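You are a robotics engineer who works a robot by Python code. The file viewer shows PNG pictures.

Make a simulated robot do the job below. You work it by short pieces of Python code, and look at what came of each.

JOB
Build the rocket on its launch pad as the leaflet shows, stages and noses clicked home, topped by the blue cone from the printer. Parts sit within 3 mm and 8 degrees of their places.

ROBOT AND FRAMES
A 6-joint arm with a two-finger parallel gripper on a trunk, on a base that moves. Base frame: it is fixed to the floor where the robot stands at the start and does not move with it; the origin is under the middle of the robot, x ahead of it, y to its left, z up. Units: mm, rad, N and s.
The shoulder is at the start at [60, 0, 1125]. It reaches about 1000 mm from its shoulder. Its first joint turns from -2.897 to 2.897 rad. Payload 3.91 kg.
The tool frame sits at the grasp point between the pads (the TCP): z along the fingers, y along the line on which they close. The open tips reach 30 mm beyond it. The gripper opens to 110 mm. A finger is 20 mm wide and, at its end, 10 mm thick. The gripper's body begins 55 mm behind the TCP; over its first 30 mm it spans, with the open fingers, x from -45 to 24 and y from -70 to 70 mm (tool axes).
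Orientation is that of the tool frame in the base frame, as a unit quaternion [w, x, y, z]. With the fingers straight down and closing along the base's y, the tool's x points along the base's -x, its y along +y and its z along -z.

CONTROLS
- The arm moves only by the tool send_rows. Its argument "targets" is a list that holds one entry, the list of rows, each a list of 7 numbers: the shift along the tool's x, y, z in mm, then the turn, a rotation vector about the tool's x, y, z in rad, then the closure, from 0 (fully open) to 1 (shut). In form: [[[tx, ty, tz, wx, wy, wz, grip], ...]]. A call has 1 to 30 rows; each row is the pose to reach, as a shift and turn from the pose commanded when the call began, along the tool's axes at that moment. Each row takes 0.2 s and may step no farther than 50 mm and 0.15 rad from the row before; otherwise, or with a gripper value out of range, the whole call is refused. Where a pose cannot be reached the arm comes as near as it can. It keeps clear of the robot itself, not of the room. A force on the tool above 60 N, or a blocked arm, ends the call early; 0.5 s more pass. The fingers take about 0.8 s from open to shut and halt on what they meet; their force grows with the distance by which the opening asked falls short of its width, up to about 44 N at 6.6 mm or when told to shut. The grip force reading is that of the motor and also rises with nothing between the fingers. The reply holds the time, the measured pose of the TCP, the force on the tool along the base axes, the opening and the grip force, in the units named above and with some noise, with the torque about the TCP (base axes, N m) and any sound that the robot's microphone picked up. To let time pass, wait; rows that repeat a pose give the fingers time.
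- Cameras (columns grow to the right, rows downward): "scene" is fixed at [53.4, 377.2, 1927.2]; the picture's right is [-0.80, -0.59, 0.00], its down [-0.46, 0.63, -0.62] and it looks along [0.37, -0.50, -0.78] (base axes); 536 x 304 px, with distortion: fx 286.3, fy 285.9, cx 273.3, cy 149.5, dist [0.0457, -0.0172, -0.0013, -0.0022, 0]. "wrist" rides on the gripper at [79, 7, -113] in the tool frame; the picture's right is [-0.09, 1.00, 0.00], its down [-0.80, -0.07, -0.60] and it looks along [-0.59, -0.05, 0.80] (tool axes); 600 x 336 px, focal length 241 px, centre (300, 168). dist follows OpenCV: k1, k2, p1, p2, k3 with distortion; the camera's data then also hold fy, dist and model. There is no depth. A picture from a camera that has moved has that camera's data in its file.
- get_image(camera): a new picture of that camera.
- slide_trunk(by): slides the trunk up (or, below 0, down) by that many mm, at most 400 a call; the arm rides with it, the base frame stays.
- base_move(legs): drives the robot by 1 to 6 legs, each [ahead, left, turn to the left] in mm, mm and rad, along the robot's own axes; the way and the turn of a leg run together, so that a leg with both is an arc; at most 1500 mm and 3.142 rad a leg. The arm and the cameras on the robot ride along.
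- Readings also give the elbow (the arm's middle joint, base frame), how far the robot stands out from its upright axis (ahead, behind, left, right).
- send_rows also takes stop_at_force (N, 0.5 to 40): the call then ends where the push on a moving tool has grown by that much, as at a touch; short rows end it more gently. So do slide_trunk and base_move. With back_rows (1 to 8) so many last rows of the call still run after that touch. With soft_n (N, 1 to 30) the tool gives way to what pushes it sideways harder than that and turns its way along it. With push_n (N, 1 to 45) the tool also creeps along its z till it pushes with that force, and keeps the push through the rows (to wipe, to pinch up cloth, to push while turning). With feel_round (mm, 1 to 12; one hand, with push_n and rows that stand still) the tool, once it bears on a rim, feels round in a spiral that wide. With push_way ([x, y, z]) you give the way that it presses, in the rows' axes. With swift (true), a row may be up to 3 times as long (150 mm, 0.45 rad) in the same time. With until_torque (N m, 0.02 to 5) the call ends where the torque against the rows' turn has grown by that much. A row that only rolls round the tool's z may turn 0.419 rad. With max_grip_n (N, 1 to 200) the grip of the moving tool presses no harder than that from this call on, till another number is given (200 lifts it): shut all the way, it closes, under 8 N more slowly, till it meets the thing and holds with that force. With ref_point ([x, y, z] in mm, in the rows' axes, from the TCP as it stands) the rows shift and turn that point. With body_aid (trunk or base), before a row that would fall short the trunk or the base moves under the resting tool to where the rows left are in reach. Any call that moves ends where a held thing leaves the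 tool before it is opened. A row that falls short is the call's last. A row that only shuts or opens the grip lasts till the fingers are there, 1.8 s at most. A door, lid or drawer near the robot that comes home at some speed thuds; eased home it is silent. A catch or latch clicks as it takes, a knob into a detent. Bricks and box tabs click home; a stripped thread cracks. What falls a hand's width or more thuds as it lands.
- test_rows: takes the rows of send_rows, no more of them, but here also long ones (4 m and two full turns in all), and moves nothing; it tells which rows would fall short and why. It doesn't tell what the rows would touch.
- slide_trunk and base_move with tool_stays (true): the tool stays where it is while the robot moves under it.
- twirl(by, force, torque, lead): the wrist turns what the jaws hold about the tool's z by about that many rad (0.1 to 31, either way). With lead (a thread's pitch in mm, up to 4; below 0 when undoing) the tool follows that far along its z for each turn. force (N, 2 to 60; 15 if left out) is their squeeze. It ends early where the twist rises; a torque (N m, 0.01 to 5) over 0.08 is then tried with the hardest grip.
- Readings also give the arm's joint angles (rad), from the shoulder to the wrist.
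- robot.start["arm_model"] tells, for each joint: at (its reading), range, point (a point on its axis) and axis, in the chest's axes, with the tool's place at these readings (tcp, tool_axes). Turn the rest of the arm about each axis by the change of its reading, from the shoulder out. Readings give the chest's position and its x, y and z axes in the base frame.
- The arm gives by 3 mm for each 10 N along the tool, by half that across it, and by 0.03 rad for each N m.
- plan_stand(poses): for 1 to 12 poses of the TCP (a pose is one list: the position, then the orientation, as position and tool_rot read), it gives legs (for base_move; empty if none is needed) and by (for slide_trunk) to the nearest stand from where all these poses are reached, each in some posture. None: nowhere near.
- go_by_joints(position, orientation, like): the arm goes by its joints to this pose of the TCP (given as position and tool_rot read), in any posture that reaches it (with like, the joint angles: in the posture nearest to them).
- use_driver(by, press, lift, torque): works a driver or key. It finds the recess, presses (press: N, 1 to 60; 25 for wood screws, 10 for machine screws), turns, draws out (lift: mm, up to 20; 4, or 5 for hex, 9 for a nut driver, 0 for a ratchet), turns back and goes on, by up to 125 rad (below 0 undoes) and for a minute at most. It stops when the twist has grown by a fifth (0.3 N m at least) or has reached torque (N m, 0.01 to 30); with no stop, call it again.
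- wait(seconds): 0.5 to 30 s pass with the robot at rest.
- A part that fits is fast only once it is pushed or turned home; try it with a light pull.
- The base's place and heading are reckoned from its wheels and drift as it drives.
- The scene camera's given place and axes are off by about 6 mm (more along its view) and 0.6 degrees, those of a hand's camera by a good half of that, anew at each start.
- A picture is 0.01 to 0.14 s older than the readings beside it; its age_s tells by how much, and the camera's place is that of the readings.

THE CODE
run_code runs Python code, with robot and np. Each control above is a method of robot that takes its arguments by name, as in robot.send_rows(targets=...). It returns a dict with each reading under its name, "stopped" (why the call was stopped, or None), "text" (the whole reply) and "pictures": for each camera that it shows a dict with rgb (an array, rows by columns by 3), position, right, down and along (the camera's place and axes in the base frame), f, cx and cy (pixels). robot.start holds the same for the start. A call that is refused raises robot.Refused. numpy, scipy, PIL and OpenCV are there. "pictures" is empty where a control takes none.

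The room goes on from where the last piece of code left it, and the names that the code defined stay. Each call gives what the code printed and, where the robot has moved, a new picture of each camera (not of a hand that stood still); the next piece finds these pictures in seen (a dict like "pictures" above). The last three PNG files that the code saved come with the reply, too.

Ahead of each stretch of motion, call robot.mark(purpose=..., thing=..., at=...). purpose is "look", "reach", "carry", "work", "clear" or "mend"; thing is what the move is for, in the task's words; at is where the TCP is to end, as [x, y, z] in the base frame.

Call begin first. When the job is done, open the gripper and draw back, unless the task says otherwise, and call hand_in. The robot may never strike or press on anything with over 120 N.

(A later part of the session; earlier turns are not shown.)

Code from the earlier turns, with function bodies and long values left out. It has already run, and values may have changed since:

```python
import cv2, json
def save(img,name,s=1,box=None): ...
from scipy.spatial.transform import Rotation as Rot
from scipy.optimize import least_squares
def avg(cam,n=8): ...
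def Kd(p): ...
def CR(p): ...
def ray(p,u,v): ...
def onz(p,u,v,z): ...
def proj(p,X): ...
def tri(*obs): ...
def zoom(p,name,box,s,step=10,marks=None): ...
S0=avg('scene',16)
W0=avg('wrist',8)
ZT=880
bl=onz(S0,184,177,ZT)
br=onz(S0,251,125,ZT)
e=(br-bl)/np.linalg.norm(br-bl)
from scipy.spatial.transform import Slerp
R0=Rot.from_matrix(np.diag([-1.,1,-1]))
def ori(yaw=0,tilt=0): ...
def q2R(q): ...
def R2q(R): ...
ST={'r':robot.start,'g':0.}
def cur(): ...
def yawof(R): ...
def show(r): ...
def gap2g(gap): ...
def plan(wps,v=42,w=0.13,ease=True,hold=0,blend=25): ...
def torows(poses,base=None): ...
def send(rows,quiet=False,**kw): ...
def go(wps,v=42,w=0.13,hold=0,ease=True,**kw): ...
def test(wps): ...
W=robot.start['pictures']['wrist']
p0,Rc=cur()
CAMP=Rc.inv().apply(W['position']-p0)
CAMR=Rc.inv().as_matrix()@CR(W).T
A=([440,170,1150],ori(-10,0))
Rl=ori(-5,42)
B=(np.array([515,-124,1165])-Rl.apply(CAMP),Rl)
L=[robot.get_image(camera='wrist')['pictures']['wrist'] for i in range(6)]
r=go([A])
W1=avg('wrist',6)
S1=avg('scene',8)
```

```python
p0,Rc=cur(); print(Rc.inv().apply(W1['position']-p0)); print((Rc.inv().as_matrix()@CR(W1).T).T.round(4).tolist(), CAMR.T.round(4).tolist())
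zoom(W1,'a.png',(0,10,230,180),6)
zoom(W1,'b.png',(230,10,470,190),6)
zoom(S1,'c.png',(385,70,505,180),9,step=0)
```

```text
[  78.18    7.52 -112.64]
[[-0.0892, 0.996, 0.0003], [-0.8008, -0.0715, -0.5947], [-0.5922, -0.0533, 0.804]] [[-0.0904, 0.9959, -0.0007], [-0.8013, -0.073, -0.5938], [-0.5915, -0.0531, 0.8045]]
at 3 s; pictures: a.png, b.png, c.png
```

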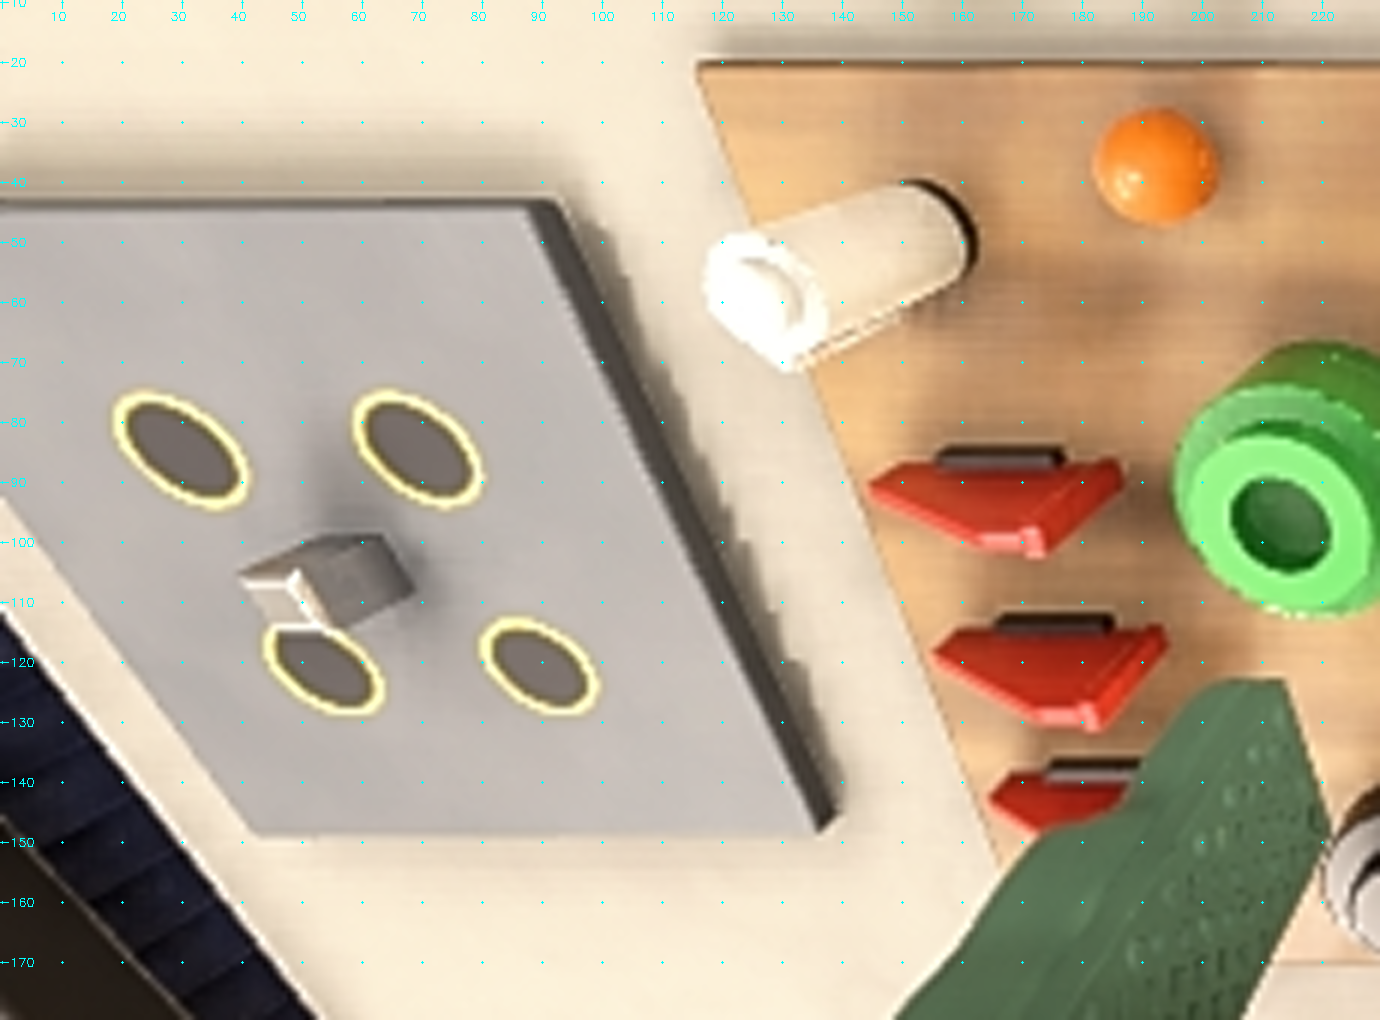

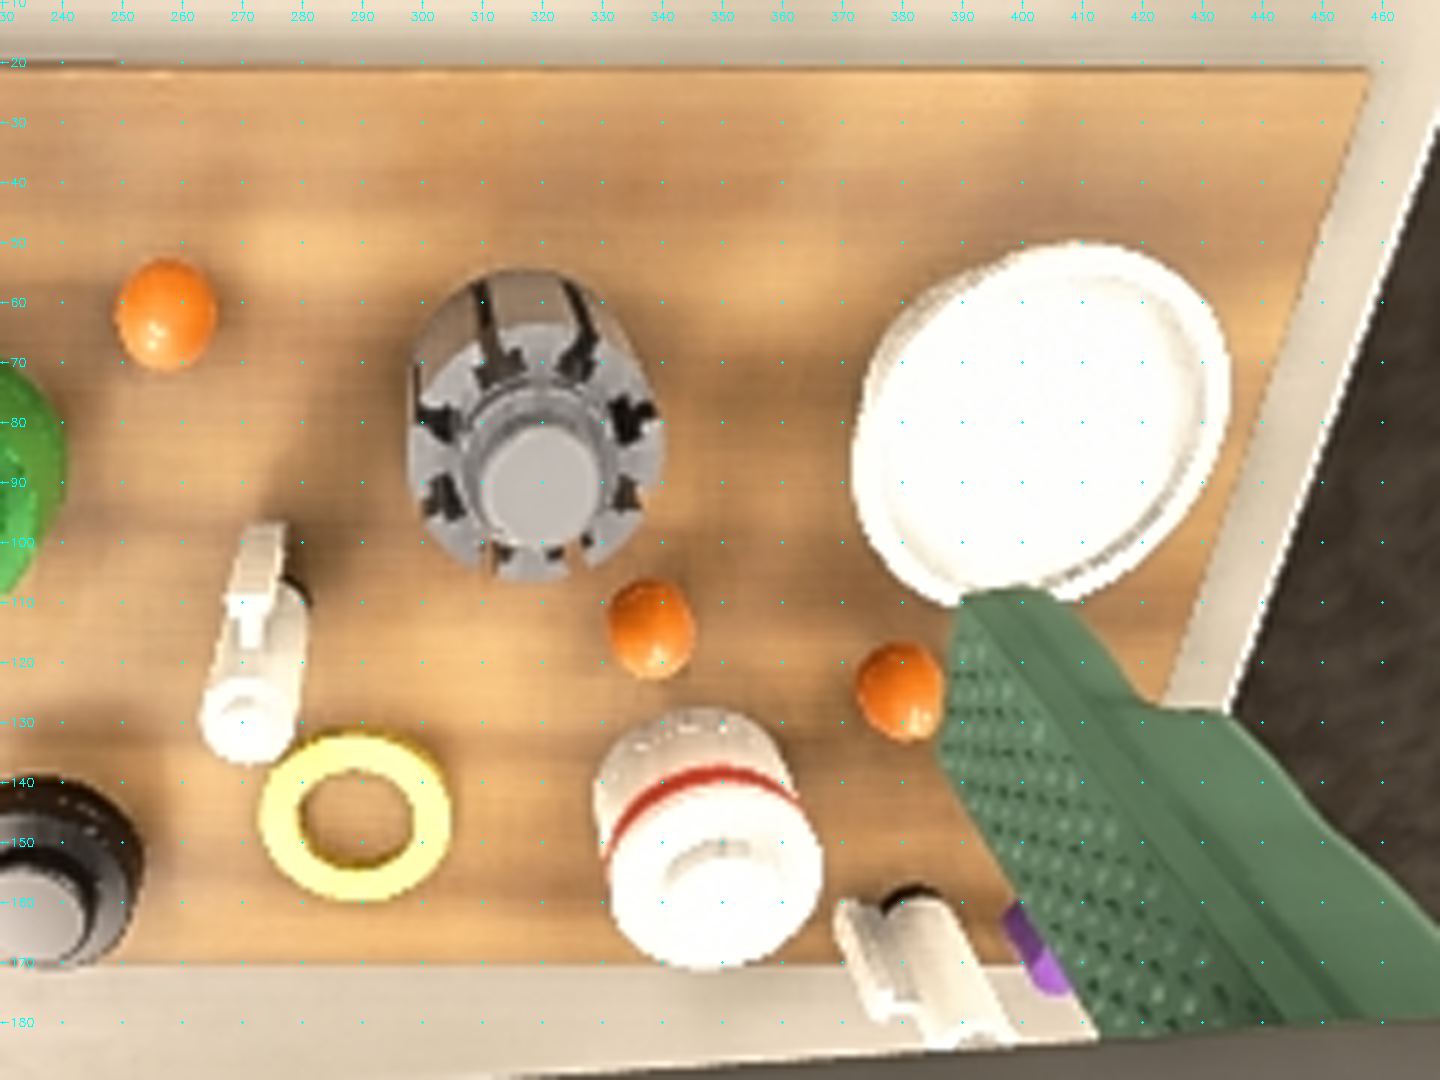

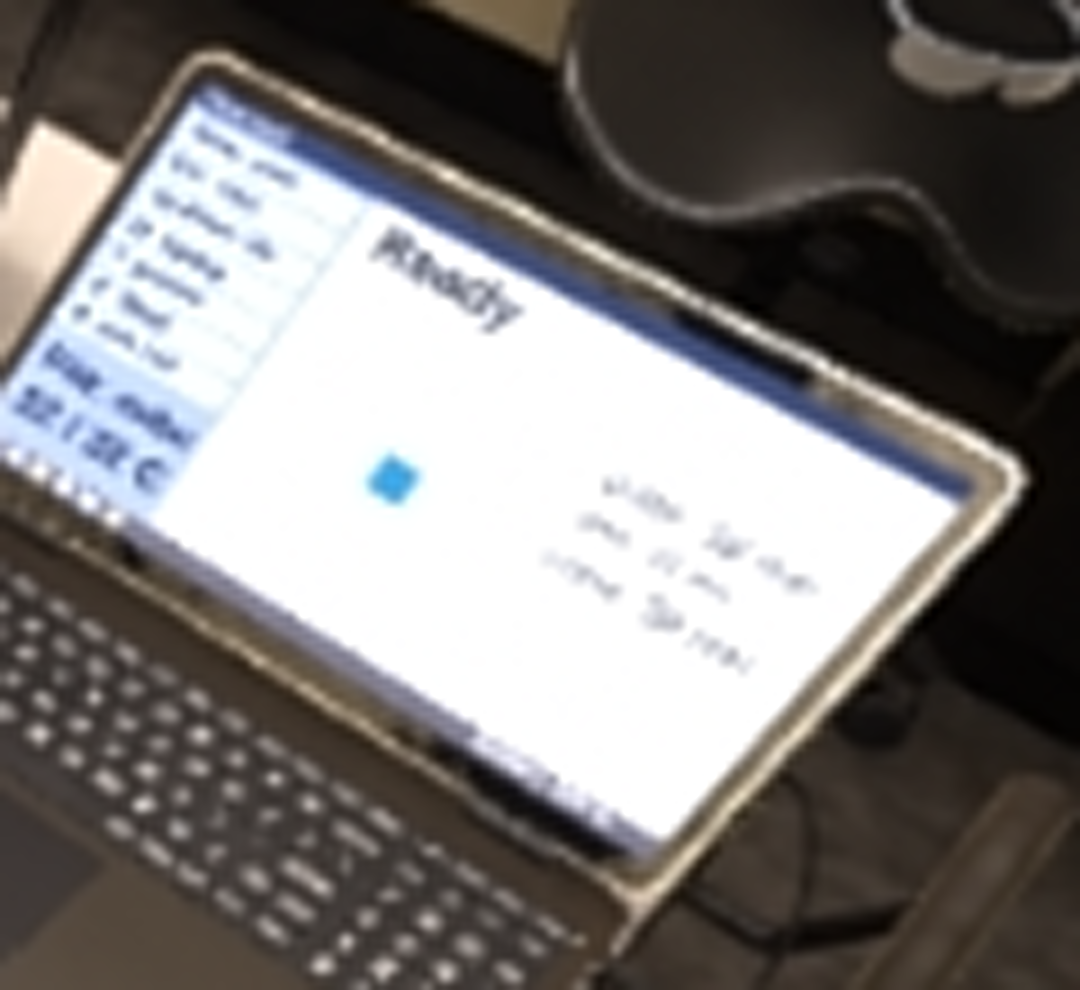

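```python
OB={'pad_nl':{'W0':(112,146.5),'W1':(87,44.3),'S':(281.2,197)},'pad_fr':{'W0':(57.5,195),'W1':(42,148.8),'S':(285,151.3)},
'ring_nr':{'W0':(63,160.8),'W1':(30,84.7),'S':(293.1,173.4)},'ring_nl':{'W0':(92.3,164),'W1':(69.5,84.5),'S':(282.7,180.7)},'ring_fl':{'W0':(100.5,184.5),'W1':(89.4,120.8),'S':(273.6,171.9)},
'board_nr':{'W0':(134.5,137.5),'W1':(115.6,20.8),'S':(276.3,209.8)},'board_nl':{'W0':(345.2,167),'W1':(457.8,21.6),'S':(168,291)}}
V={'W0':W0,'W1':W1,'S':S0}
for k,o in OB.items(): print(k,*tri(*[(V[n],*uv) for n,uv in o.items() if n!='S']),*tri(*[(V[n],*uv) for n,uv in o.items() if n!='W0']))
```

```text
pad_nl [ 346.6  -112.57  889.24] [0.31, 0.31] [351.75 -80.37 934.35] [4.72, 4.72]
pad_fr [ 468.56 -323.96  888.13] [0.63, 0.63] [ 468.   -281.71  923.99] [9.46, 9.46]
ring_nr [ 370.65 -237.52  891.59] [0.59, 0.59] [ 375.66 -203.26  926.69] [7.08, 7.08]
ring_nl [ 385.97 -180.74  889.64] [0.53, 0.53] [ 389.09 -146.38  930.06] [6.87, 6.87]
ring_fl [ 443.91 -195.64  890.8 ] [0.6, 0.6] [ 442.45 -158.67  931.83] [7.79, 7.79]
board_nr [332.39 -57.89 884.32] [0.58, 0.58] [337.74 -27.55 932.83] [2.05, 2.05]
board_nl [450.39 385.62 885.45] [1.76, 1.76] [461.94 395.5  878.46] [9.26, 9.26]
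at 3 s; pictures: none, as the robot has not moved
```

```python
B=(np.array([520,-130,1160])-Rl.apply(CAMP),Rl)
robot.mark(purpose='look',thing='leaflet',at=B[0].tolist())
r=go([B])
W2=avg('wrist',10); V['W2']=W2
save(W2['rgb'][::-1,::-1],'a.png',4,(120,130,480,336))
```

```text
t 6.0 p [653.0, -152.4, 1128.4] yaw -5.7 z [0.668, -0.065, -0.742] F [-0.2, -0.4, -0.1] T [0.02, 0.02, -0.03] gap 110.0 0.1 stop None {}
at 6 s; pictures: scene, wrist, a.png
```

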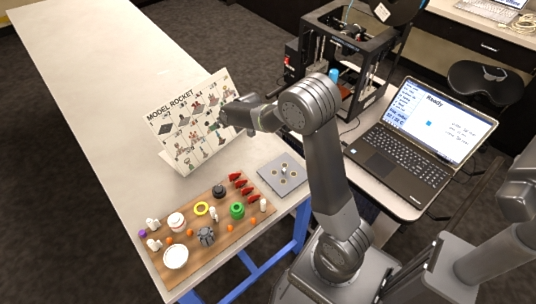

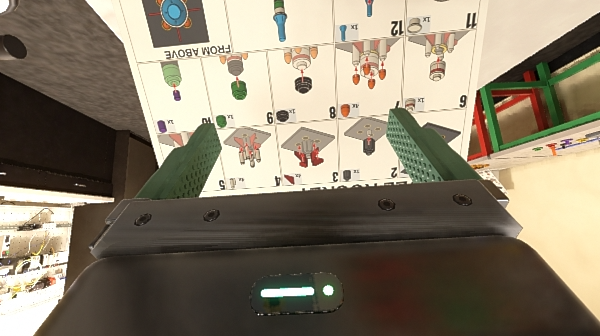

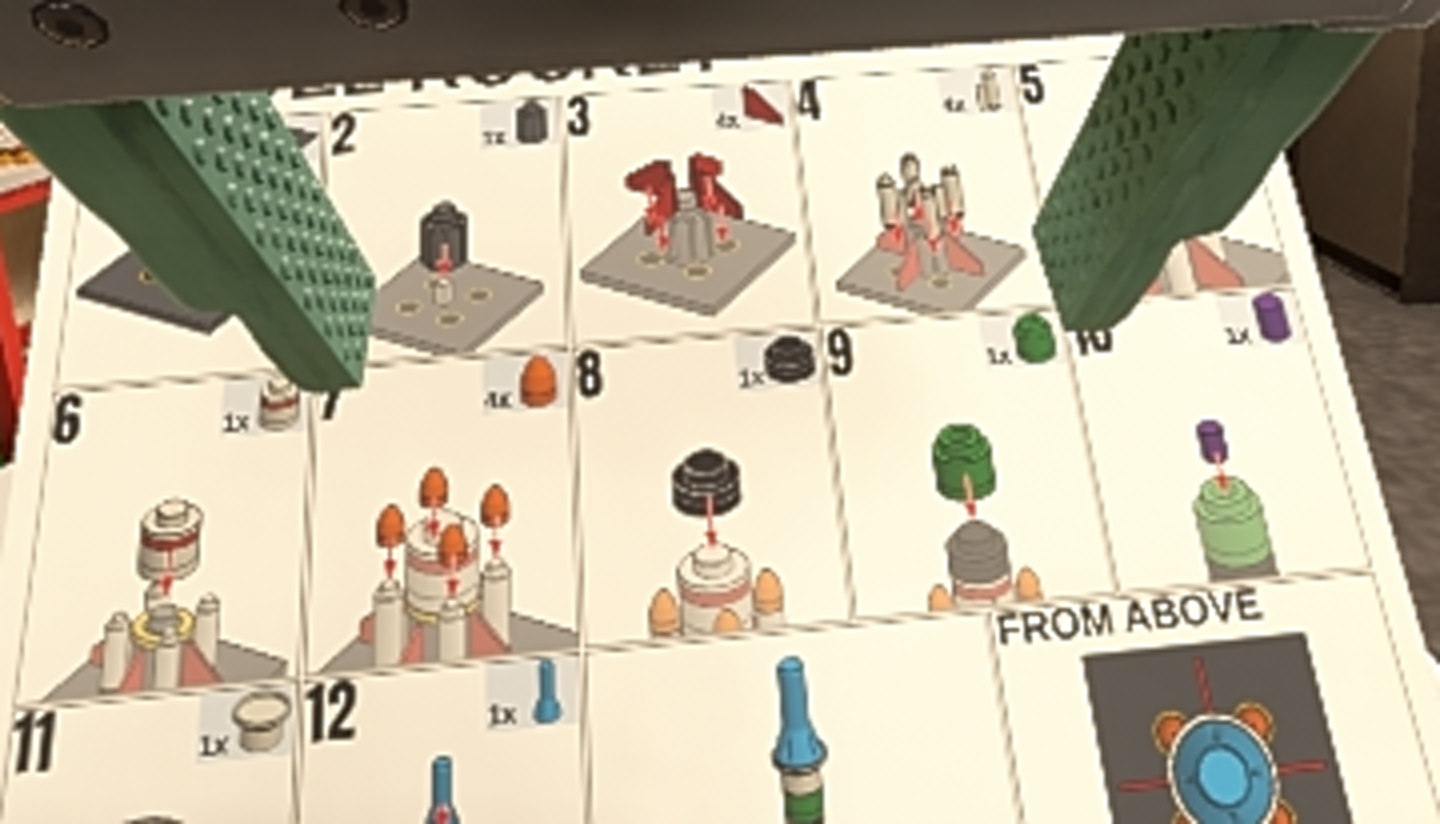

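```python
fl=W2['rgb'][::-1,::-1]
save(fl,'a.png',8,(205,148,385,222))
save(fl,'b.png',8,(122,215,300,336))
save(fl,'c.png',8,(290,200,470,336))
```

```text
at 6 s; pictures: a.png, b.png, c.png
```

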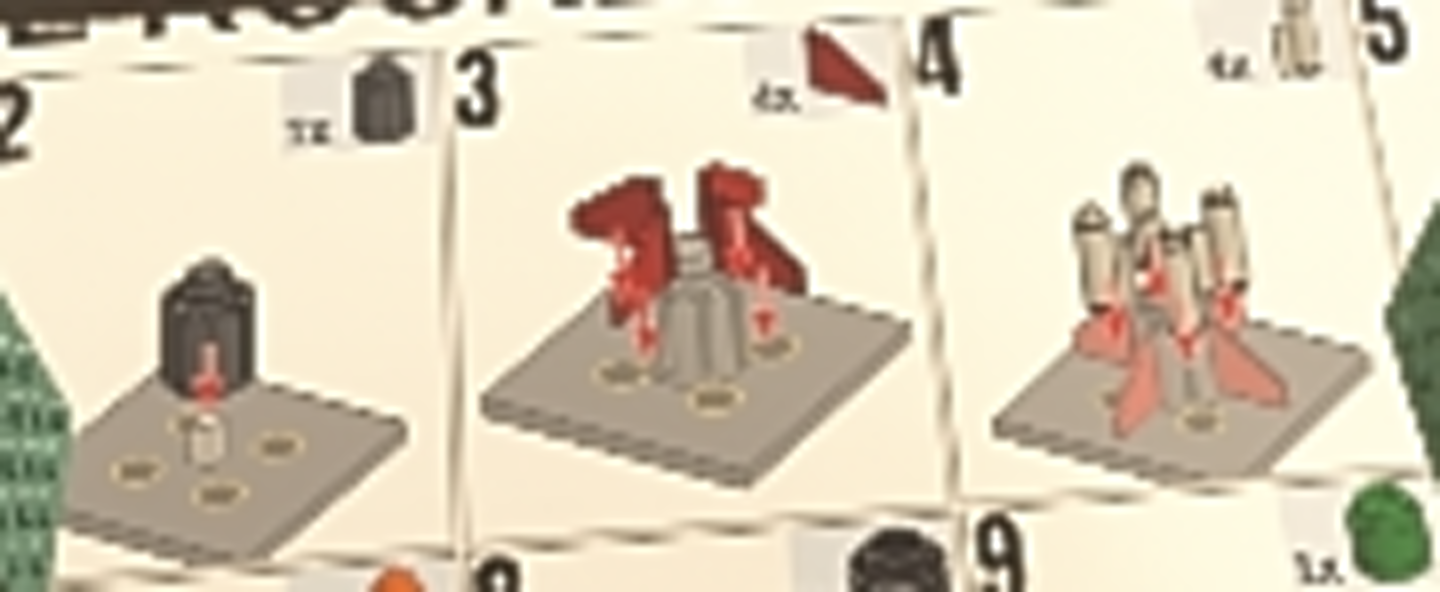

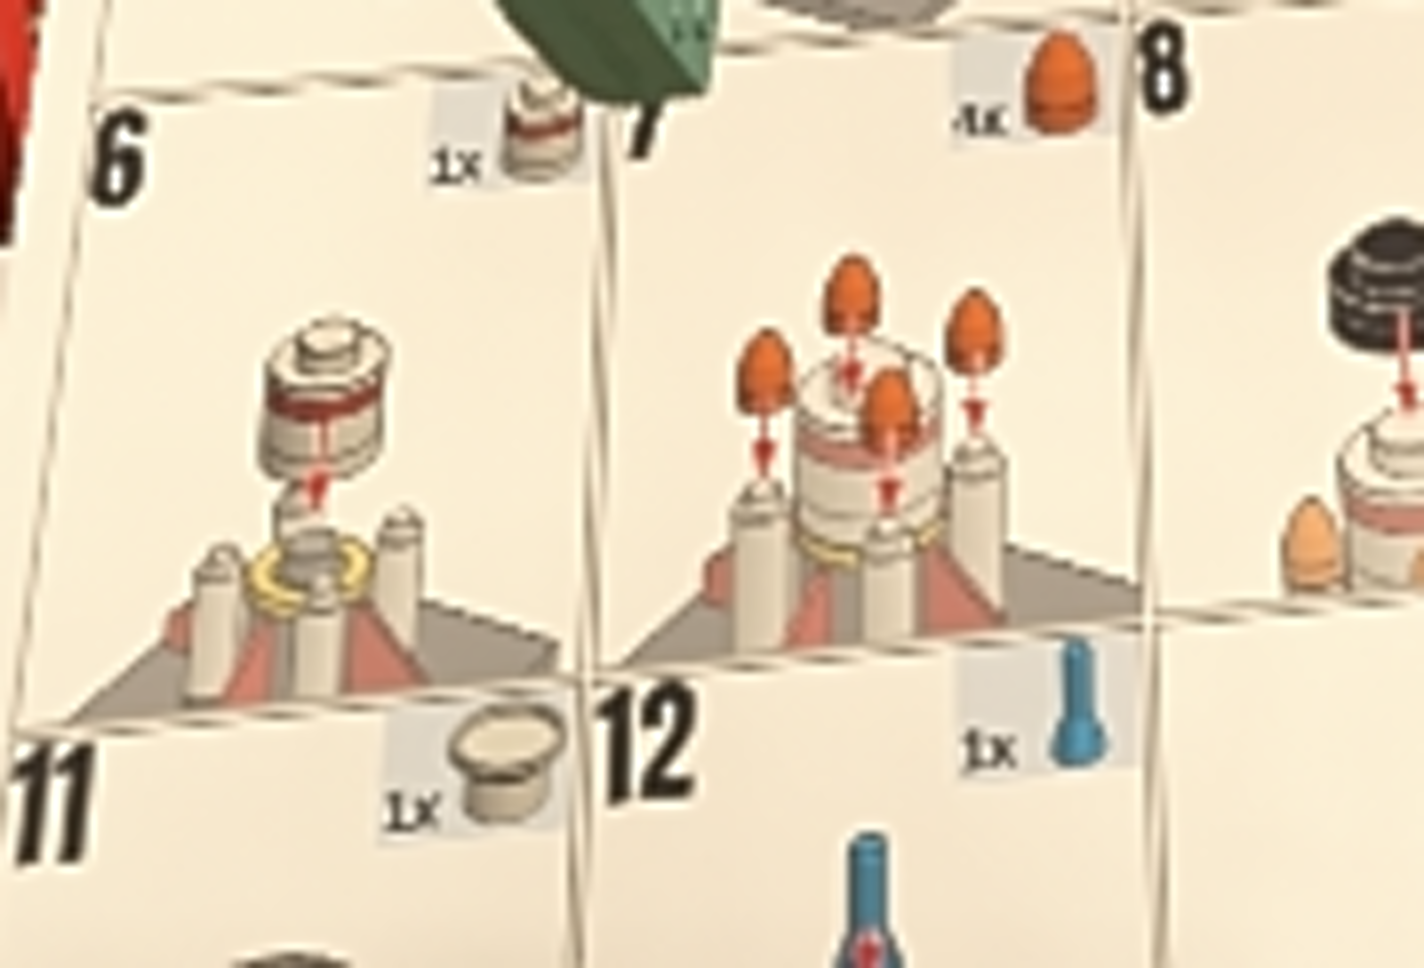

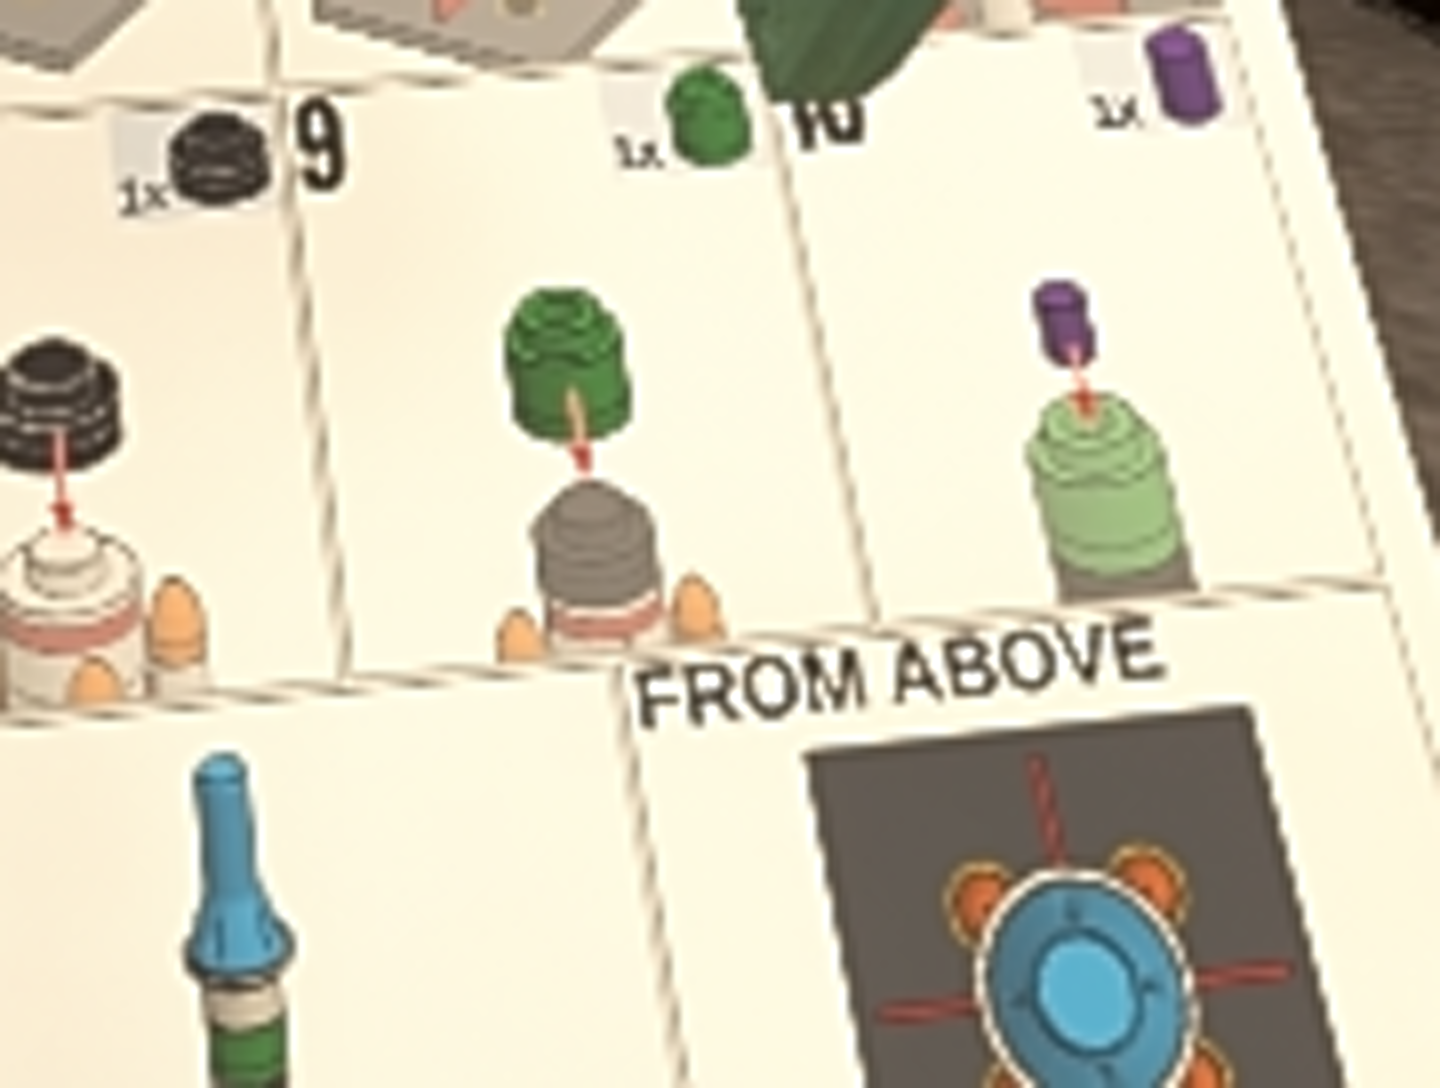

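```python
C=([575,-110,1085],ori(-8,16))
robot.mark(purpose='look',thing='leaflet bottom row, on the way to the grey block',at=C[0])
r=go([C])
W3=avg('wrist',10); V['W3']=W3
save(W3['rgb'][::-1,::-1],'a.png',4,(120,130,480,336))
```

```text
t 7.6 p [572.9, -111.0, 1084.8] yaw -7.5 z [0.275, -0.038, -0.961] F [0.4, -0.2, 0.3] T [0.01, 0.01, 0.0] gap 110.0 0.0 stop None {}
at 8 s; pictures: scene, wrist, a.png
```

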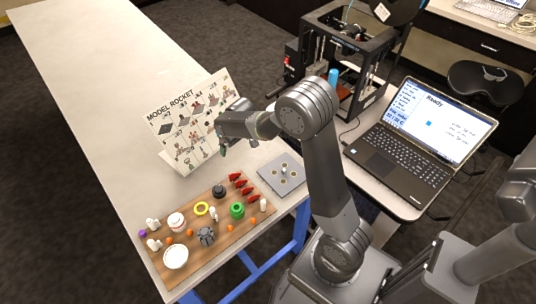

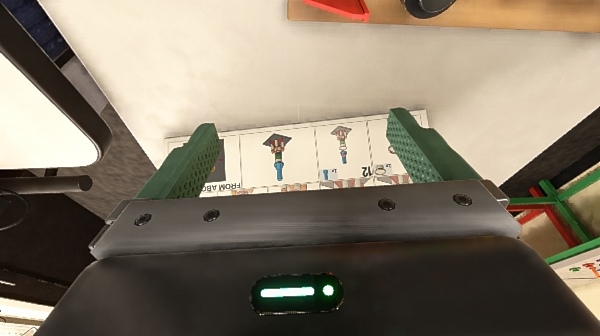

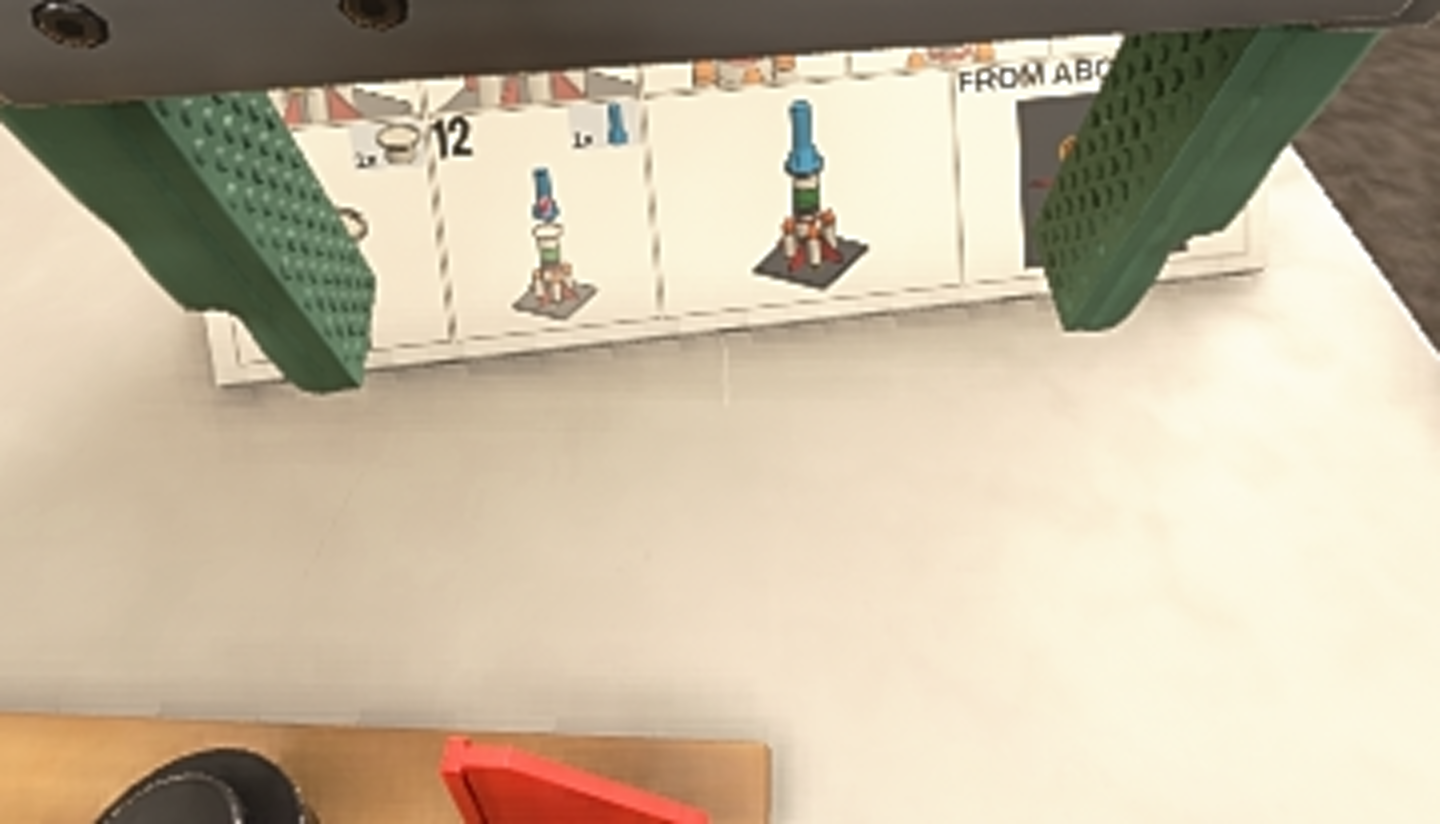

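```python
D=([440,-10,1040],ori(-14,0))
robot.mark(purpose='reach',thing='grey engine block',at=D[0])
r=go([D])
W4=avg('wrist',10); V['W4']=W4
zoom(W4,'a.png',(0,0,230,180),6)
zoom(W4,'b.png',(220,0,400,180),7)
zoom(W4,'c.png',(380,0,600,180),6)
```

```text
t 9.6 p [439.5, -9.2, 1041.2] yaw -14.1 z [0.0, 0.002, -1.0] F [-0.3, 0.8, 0.3] T [0.01, 0.01, 0.03] gap 110.0 0.0 stop None {}
at 10 s; pictures: scene, wrist, a.png, b.png, c.png
```

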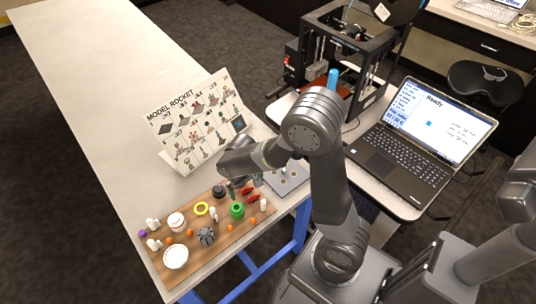

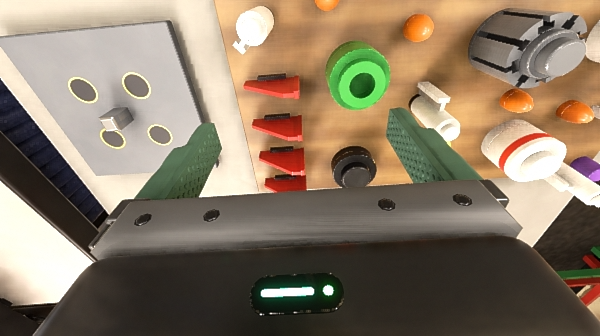

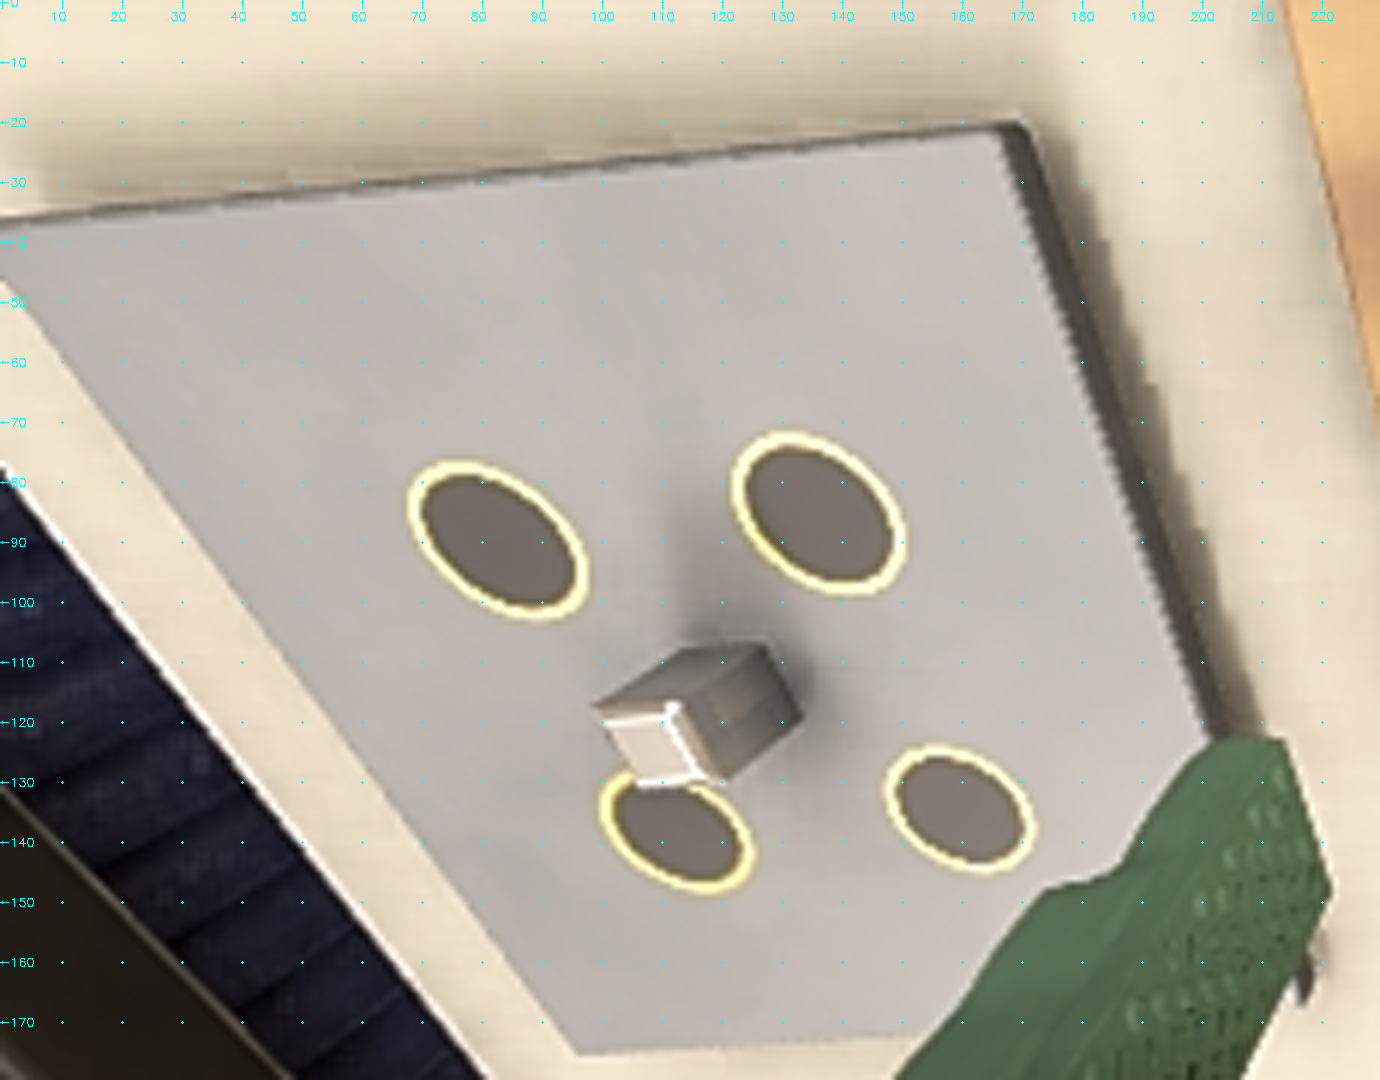

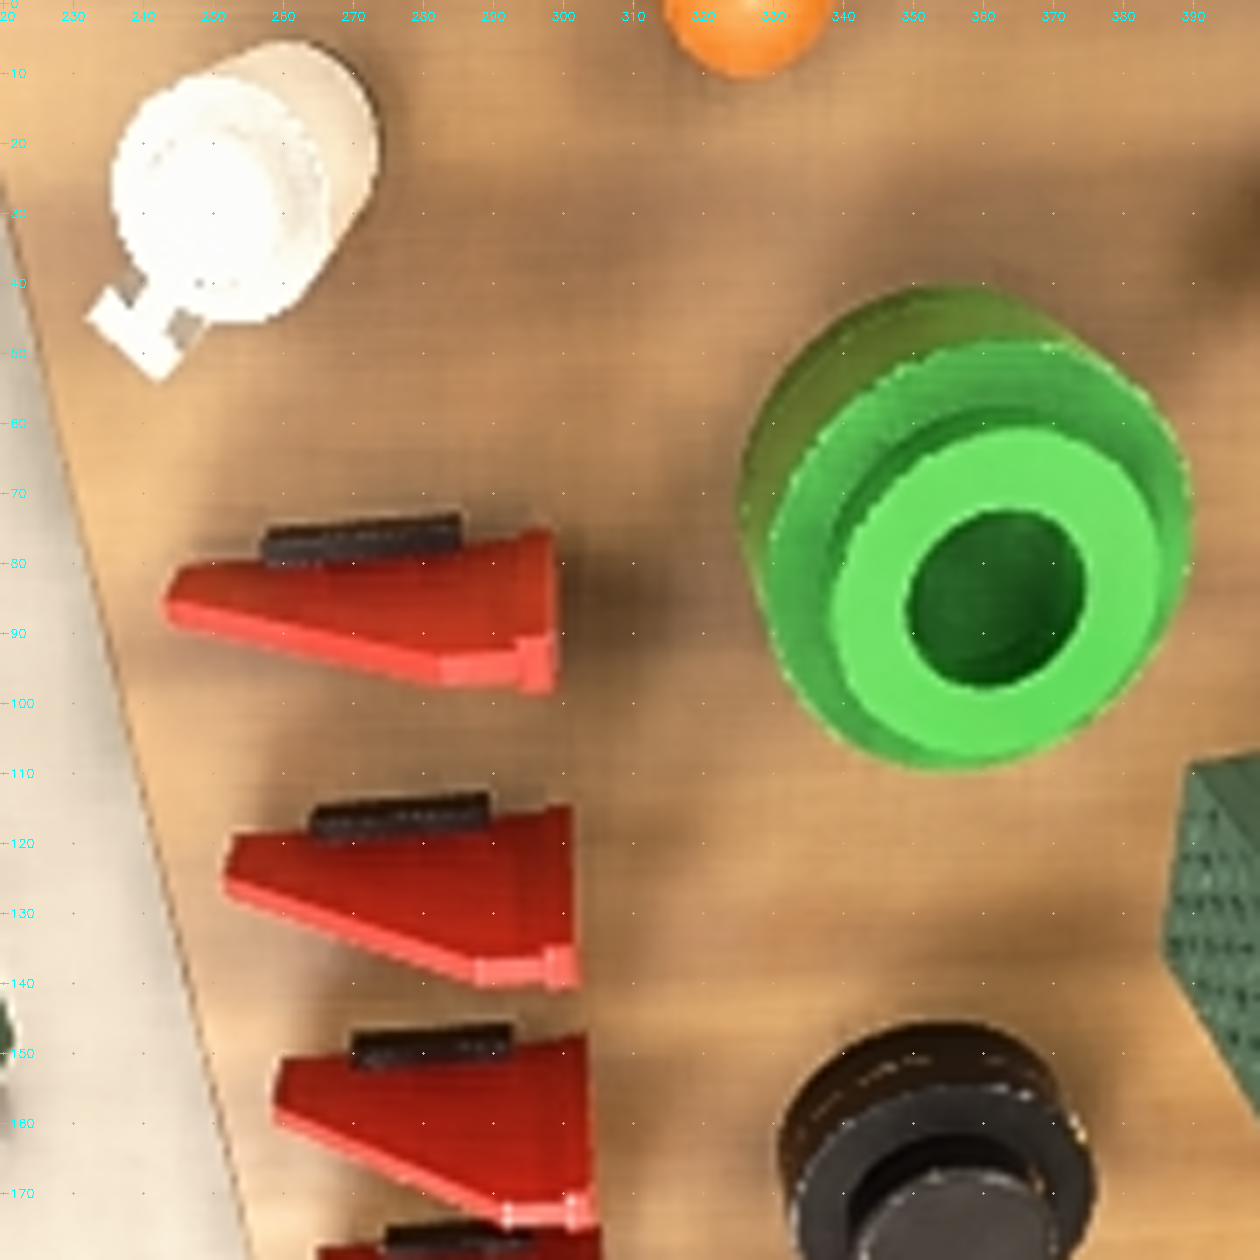

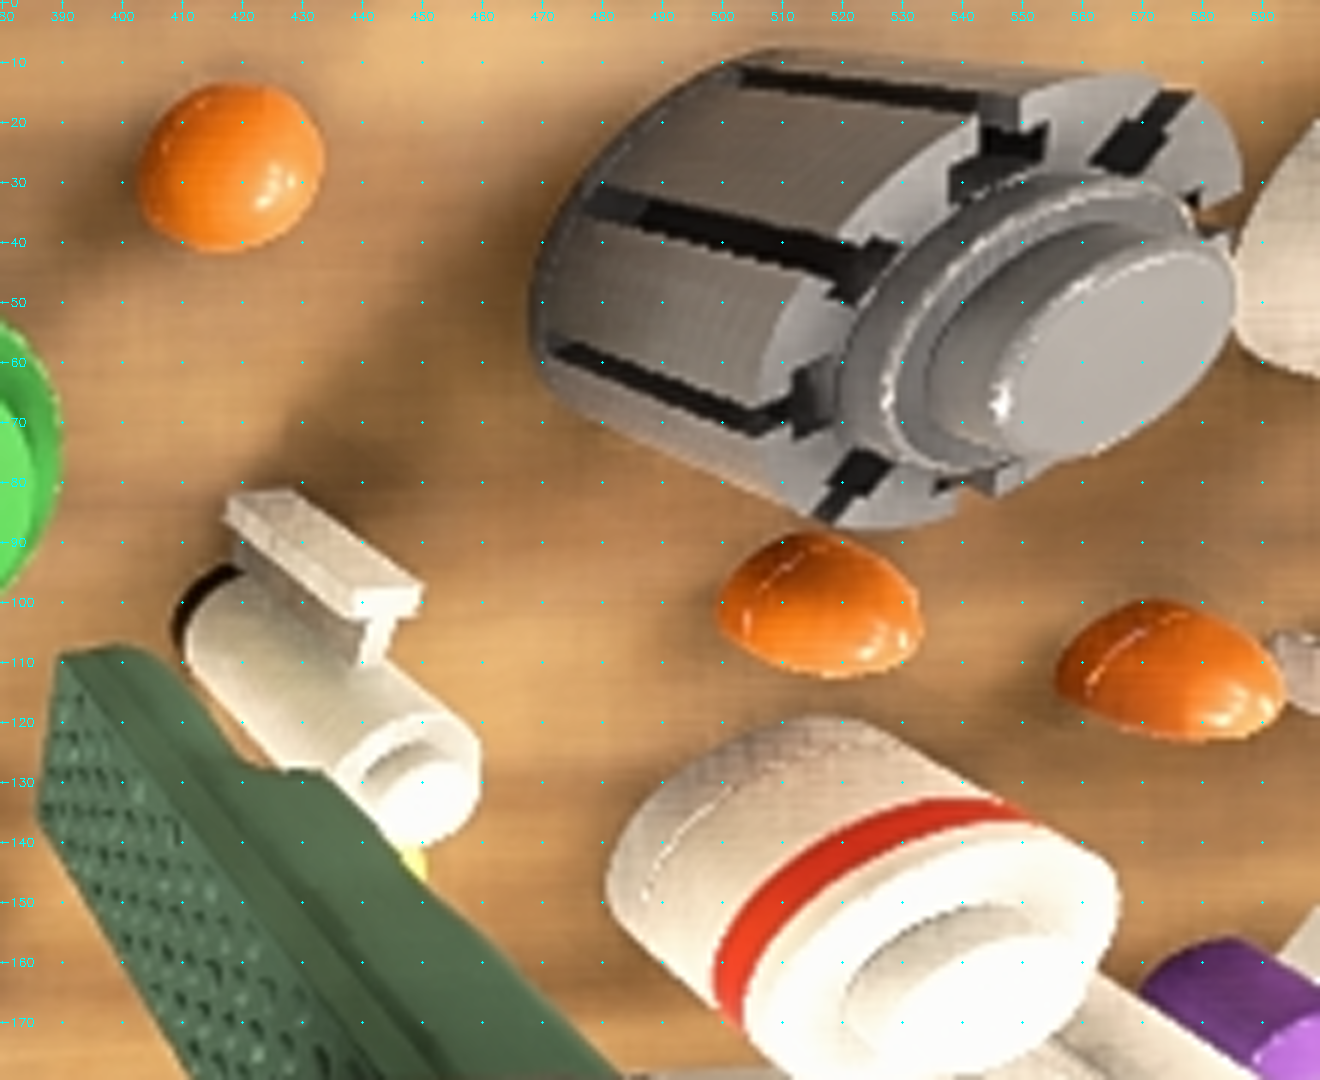

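```python
from scipy.ndimage import map_coordinates, gaussian_filter
print(ST['r']['pictures'].keys())
p0,Rc=cur(); print(Rc.inv().apply(W4['position']-p0), W4['position'], ST['r']['pictures'].get('wrist',{}).get('position'))
CAL=np.zeros(6)
def cal(p,c=None):
    c=CAL if c is None else c
    q=dict(p); M=CR(p); U,_,Vt=np.linalg.svd(M); M=U@Vt
    q['position']=np.array(p['position'])+M.T@c[:3]; M2=Rot.from_rotvec(c[3:6]).as_matrix()@M
    q['right'],q['down'],q['along']=M2
    if len(c)>6: q['f']=p['f']+c[6]
    return q
def pj(p,X):
    c=(np.atleast_2d(X)-p['position'])@CR(p).T
    return np.c_[p['f']*c[:,0]/c[:,2]+p['cx']-.5,p['f']*c[:,1]/c[:,2]+p['cy']-.5]
def wray(p,u,v):
    r=CR(p).T@np.array([(u+.5-p['cx'])/p['f'],(v+.5-p['cy'])/p['f'],1]); return np.array(p['position']),r/np.linalg.norm(r)
def wz(p,u,v,z):
    o,r=wray(cal(p),u,v); return o+r*(z-o[2])/r[2]
def wtri(*obs):
    A=np.zeros((3,3));b=np.zeros(3);rs=[]
    for p,u,v in obs:
        o,r=wray(cal(p),u,v);M=np.eye(3)-np.outer(r,r);A+=M;b+=M@o;rs.append((o,M))
    X=np.linalg.solve(A,b);return X,[round(float(np.linalg.norm(M@(X-o))),2) for o,M in rs]
def circ(c,r,a0=0,a1=360,n=36):
    a=np.radians(np.linspace(a0,a1,n,endpoint=False)+(a1-a0)/n/2); t=np.c_[-np.sin(a),np.cos(a),0*a]
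    return np.array(c,float)+r*np.c_[np.cos(a),np.sin(a),0*a],t
def seg(a,b,n=10,m=.1):
    a=np.array(a,float);b=np.array(b,float);s=np.linspace(m,1-m,n)[:,None]
    return a+(b-a)*s,np.tile((b-a)/np.linalg.norm(b-a),(n,1))
def rz(a): return Rot.from_euler('z',a,degrees=True).as_matrix()
GM=np.zeros((336,600),np.uint8)
cv2.fillPoly(GM,[np.array([(0,335),(85,250),(105,215),(120,196),(131,193),(170,145),(182,143),(200,120),(216,120),(224,147),(202,194),(412,180),(383,138),(386,106),(406,104),(424,124),(436,125),(483,177),(497,178),(530,230),(599,290),(599,335)])],1)
def findedges(p,X,T,w=2.5,mask=GM,thr=6,sign=0):
    uv=pj(p,X); t=pj(p,X+T*.1)-uv; t/=np.linalg.norm(t,axis=1)[:,None]+1e-12; n=np.c_[t[:,1],-t[:,0]]
    s=np.arange(-w-.5,w+.51,.25); im=p['rgb'].astype(float)
    prof=0
    for dt in(-.7,0,.7):
        P=uv[:,None]+n[:,None]*s[None,:,None]+t[:,None]*dt
        prof=prof+np.stack([map_coordinates(im[...,k],[P[...,1],P[...,0]],order=1,mode='nearest') for k in range(3)],-1)/3
    d=prof[:,4:]-prof[:,:-4]; g=np.linalg.norm(d,axis=-1); ss=s[2:-2]
    if sign: g=g*(np.sign(d.sum(-1))==sign)
    i=g.argmax(1); out=np.zeros(len(X)); 
    for j in range(len(X)):
        lo,hi=max(i[j]-4,0),min(i[j]+5,len(ss)); ww=np.maximum(g[j,lo:hi]-.5*g[j,i[j]],0)+1e-9; out[j]=(ww*ss[lo:hi]).sum()/ww.sum()
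    e=uv+n*out[:,None]
    ok=(g.max(1)>thr)&(i>0)&(i<len(ss)-1)&(uv[:,0]>3)&(uv[:,0]<596)&(uv[:,1]>3)&(uv[:,1]<332)
    if mask is not None: ok&=mask[np.clip(uv[:,1].astype(int),0,335),np.clip(uv[:,0].astype(int),0,599)]==0
    return e,n,ok
def efit(model,x0,ws=(3,2,1.5,1.5),prior=None,verbose=True,mask=GM):
    # model(x)-> list of (calibrated view, X, T[, sign])
    x=np.array(x0,float)
    for w in ws:
        E=[findedges(m[0],m[1],m[2],w,mask=mask,sign=m[3] if len(m)>3 else 0) for m in model(x)]
        def res(x):
            r=[((pj(m[0],m[1])-e)*n).sum(1)[ok] for m,(e,n,ok) in zip(model(x),E)]
            if prior is not None: r.append(prior(x))
            return np.concatenate(r)
        s=least_squares(res,x,loss='soft_l1',f_scale=.3,x_scale='jac'); x=s.x
    rr=res(x); sd=np.sqrt(np.diag(np.linalg.pinv(s.jac.T@s.jac)))*max(1.5*np.median(abs(rr)),.1)
    if verbose: print('n',len(rr),'med',np.median(abs(rr)).round(3),'x',np.round(x,3).tolist(),'sd',np.round(sd,3).tolist())
    return x
def over(p,name,box,s,Xs):
    zoom(p,name,box,s,marks=np.concatenate([pj(p,X) for X in Xs]))
for k,(a,b) in {'nr':((30,84.7),(82.7,89.5)),'nl':((69.5,84.5),(136,85)),'fl':((89.4,120.8),(159.7,134.3)),'cnl':((87,44.3),(165.3,21.5)),'cfr':((42,148.8),(96,175.3))}.items(): print(k,*wtri((W1,*a),(W4,*b)))
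print('spig',*wtri((W1,319.7,90.7),(W4,565.5,58.5)),'green',*wtri((W1,213,96.7),(W4,361.8,85)))
```

```text
dict_keys([])
[  77.02    7.44 -112.57] [ 366.6   16.6 1153.8] None
nr [ 371.88 -224.44  902.18] [0.53, 0.53]
nl [ 386.86 -171.82  897.86] [0.46, 0.46]
fl [ 442.81 -183.64  901.62] [0.23, 0.23]
cnl [ 348.45 -107.92  894.1 ] [0.84, 0.84]
cfr [ 464.75 -299.12  905.44] [0.07, 0.07]
spig [470.32 189.45 962.51] [0.8, 0.8] green [448.66  46.55 940.04] [0.73, 0.73]
at 10 s; pictures: none, as the robot has not moved
```

```python
OB['pad_nl']['W4']=(165.3,21.5);OB['pad_fr']['W4']=(96,175.3);OB['ring_nr']['W4']=(82.7,89.5);OB['ring_nl']['W4']=(136,85);OB['ring_fl']['W4']=(159.7,134.3)
OB['spig']={'W1':(319.7,90.7),'W4':(565.5,58.5),'S':(203.8,231)}; OB['green']={'W1':(213,96.7),'W4':(361.8,85),'S':(236.1,206.6)}
OB['ring_fr']={'W1':(53.7,120.5),'W4':(112.3,137.5),'S':(284,164.5)}
OB['fin1']={'W1':(144.5,91),'W4':(243,86.3)}
names=list(OB)
def ba(nc=6,sig=(4,4,4,.007,.007,.007,3)):
    X0=np.concatenate([wtri(*[(V[n],*uv) for n,uv in OB[k].items() if n!='S'])[0] for k in names])
    def res(x):
        c=x[:nc];X=x[nc:].reshape(-1,3);r=[]
        for k,P in zip(names,X):
            for n,uv in OB[k].items():
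                if n!='S': r+=list((pj(cal(V[n],c),P)[0]-uv)/.3)
        return np.r_[r,c/np.array(sig[:nc])]
    s=least_squares(res,np.r_[np.zeros(nc),X0],x_scale='jac')
    print('cal',s.x[:nc].round(4).tolist(),'rms px',np.sqrt(np.mean(s.fun[:-nc]**2))*.3)
    for k,P in zip(names,s.x[nc:].reshape(-1,3)): print(k,P)
    return s
s=ba(6); s=ba(7)
```

```text
cal [-0.1068, 0.1914, 0.0742, 0.0063, -0.0063, 0.0009] rms px 0.10668707824902167
pad_nl [ 351.77 -108.61  891.31]
pad_fr [ 473.73 -316.25  891.48]
ring_nr [ 375.91 -231.52  894.09]
ring_nl [ 390.84 -175.2   892.5 ]
ring_fl [ 448.29 -188.82  894.71]
board_nr [337.45 -54.11 886.49]
board_nl [453.99 388.87 887.38]
spig [472.19 190.71 963.15]
green [451.56  47.33 939.19]
ring_fr [ 433.53 -248.43  892.27]
fin1 [426.99 -64.35 902.58]
cal [0.0778, 0.2762, 0.1877, 0.0066, -0.0054, 0.0006, 0.4289] rms px 0.1070622901794697
pad_nl [ 352.13 -108.68  891.12]
pad_fr [ 474.01 -316.38  891.28]
ring_nr [ 376.2  -231.57  893.93]
ring_nl [ 391.18 -175.29  892.3 ]
ring_fl [ 448.63 -188.96  894.47]
board_nr [337.85 -54.18 886.29]
board_nl [454.63 388.45 887.06]
spig [472.67 190.5  962.84]
green [451.99  47.17 938.91]
ring_fr [ 433.84 -248.55  892.06]
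fin1 [427.39 -64.49 902.32]
at 10 s; pictures: none, as the robot has not moved
```

```python
CAL=np.array([0,0,0,.0063,-.0063,.0009])
def padmodel(x,views,c=None):
    cx,cy,z,yaw,a,r,h=x; R=rz(yaw); C0=np.array([cx,cy,z]); out=[]
    for v in views:
        p=cal(v,c)
        for sx,sy in((1,1),(1,-1),(-1,1),(-1,-1)):
            X,T=circ(C0+R@[sx*a,sy*a,0],r,n=24); out.append((p,X,T))
    return out
def m(x): return padmodel(x[6:13],[W0,W1,W4],x[:6])
x=efit(m,[*CAL,412.1,-211,893.3,-14.6,29.3,11,80],ws=(1.5,1.2,1),prior=lambda x:x[:6]/np.array([4,4,4,.007,.007,.007])*.2)
over(cal(W4,x[:6]),'a.png',(0,0,230,180),6,[q[1] for q in padmodel(x[6:13],[W4],x[:6])])
zoom(W4,'b.png',(185,110,235,165),16,step=5); zoom(W4,'c.png',(375,95,425,150),16,step=5)
```

```text
n 288 med 0.166 x [-8.755, 5.595, 3.964, 0.004, -0.001, 0.001, 413.752, -219.544, 897.501, -14.766, 29.541, 11.775, 80.0] sd [3.974, 5.218, 5.409, 0.002, 0.001, 0.001, 3.151, 3.364, 6.927, 0.086, 0.068, 0.038, 0.0]
at 10 s; pictures: a.png, b.png, c.png
```

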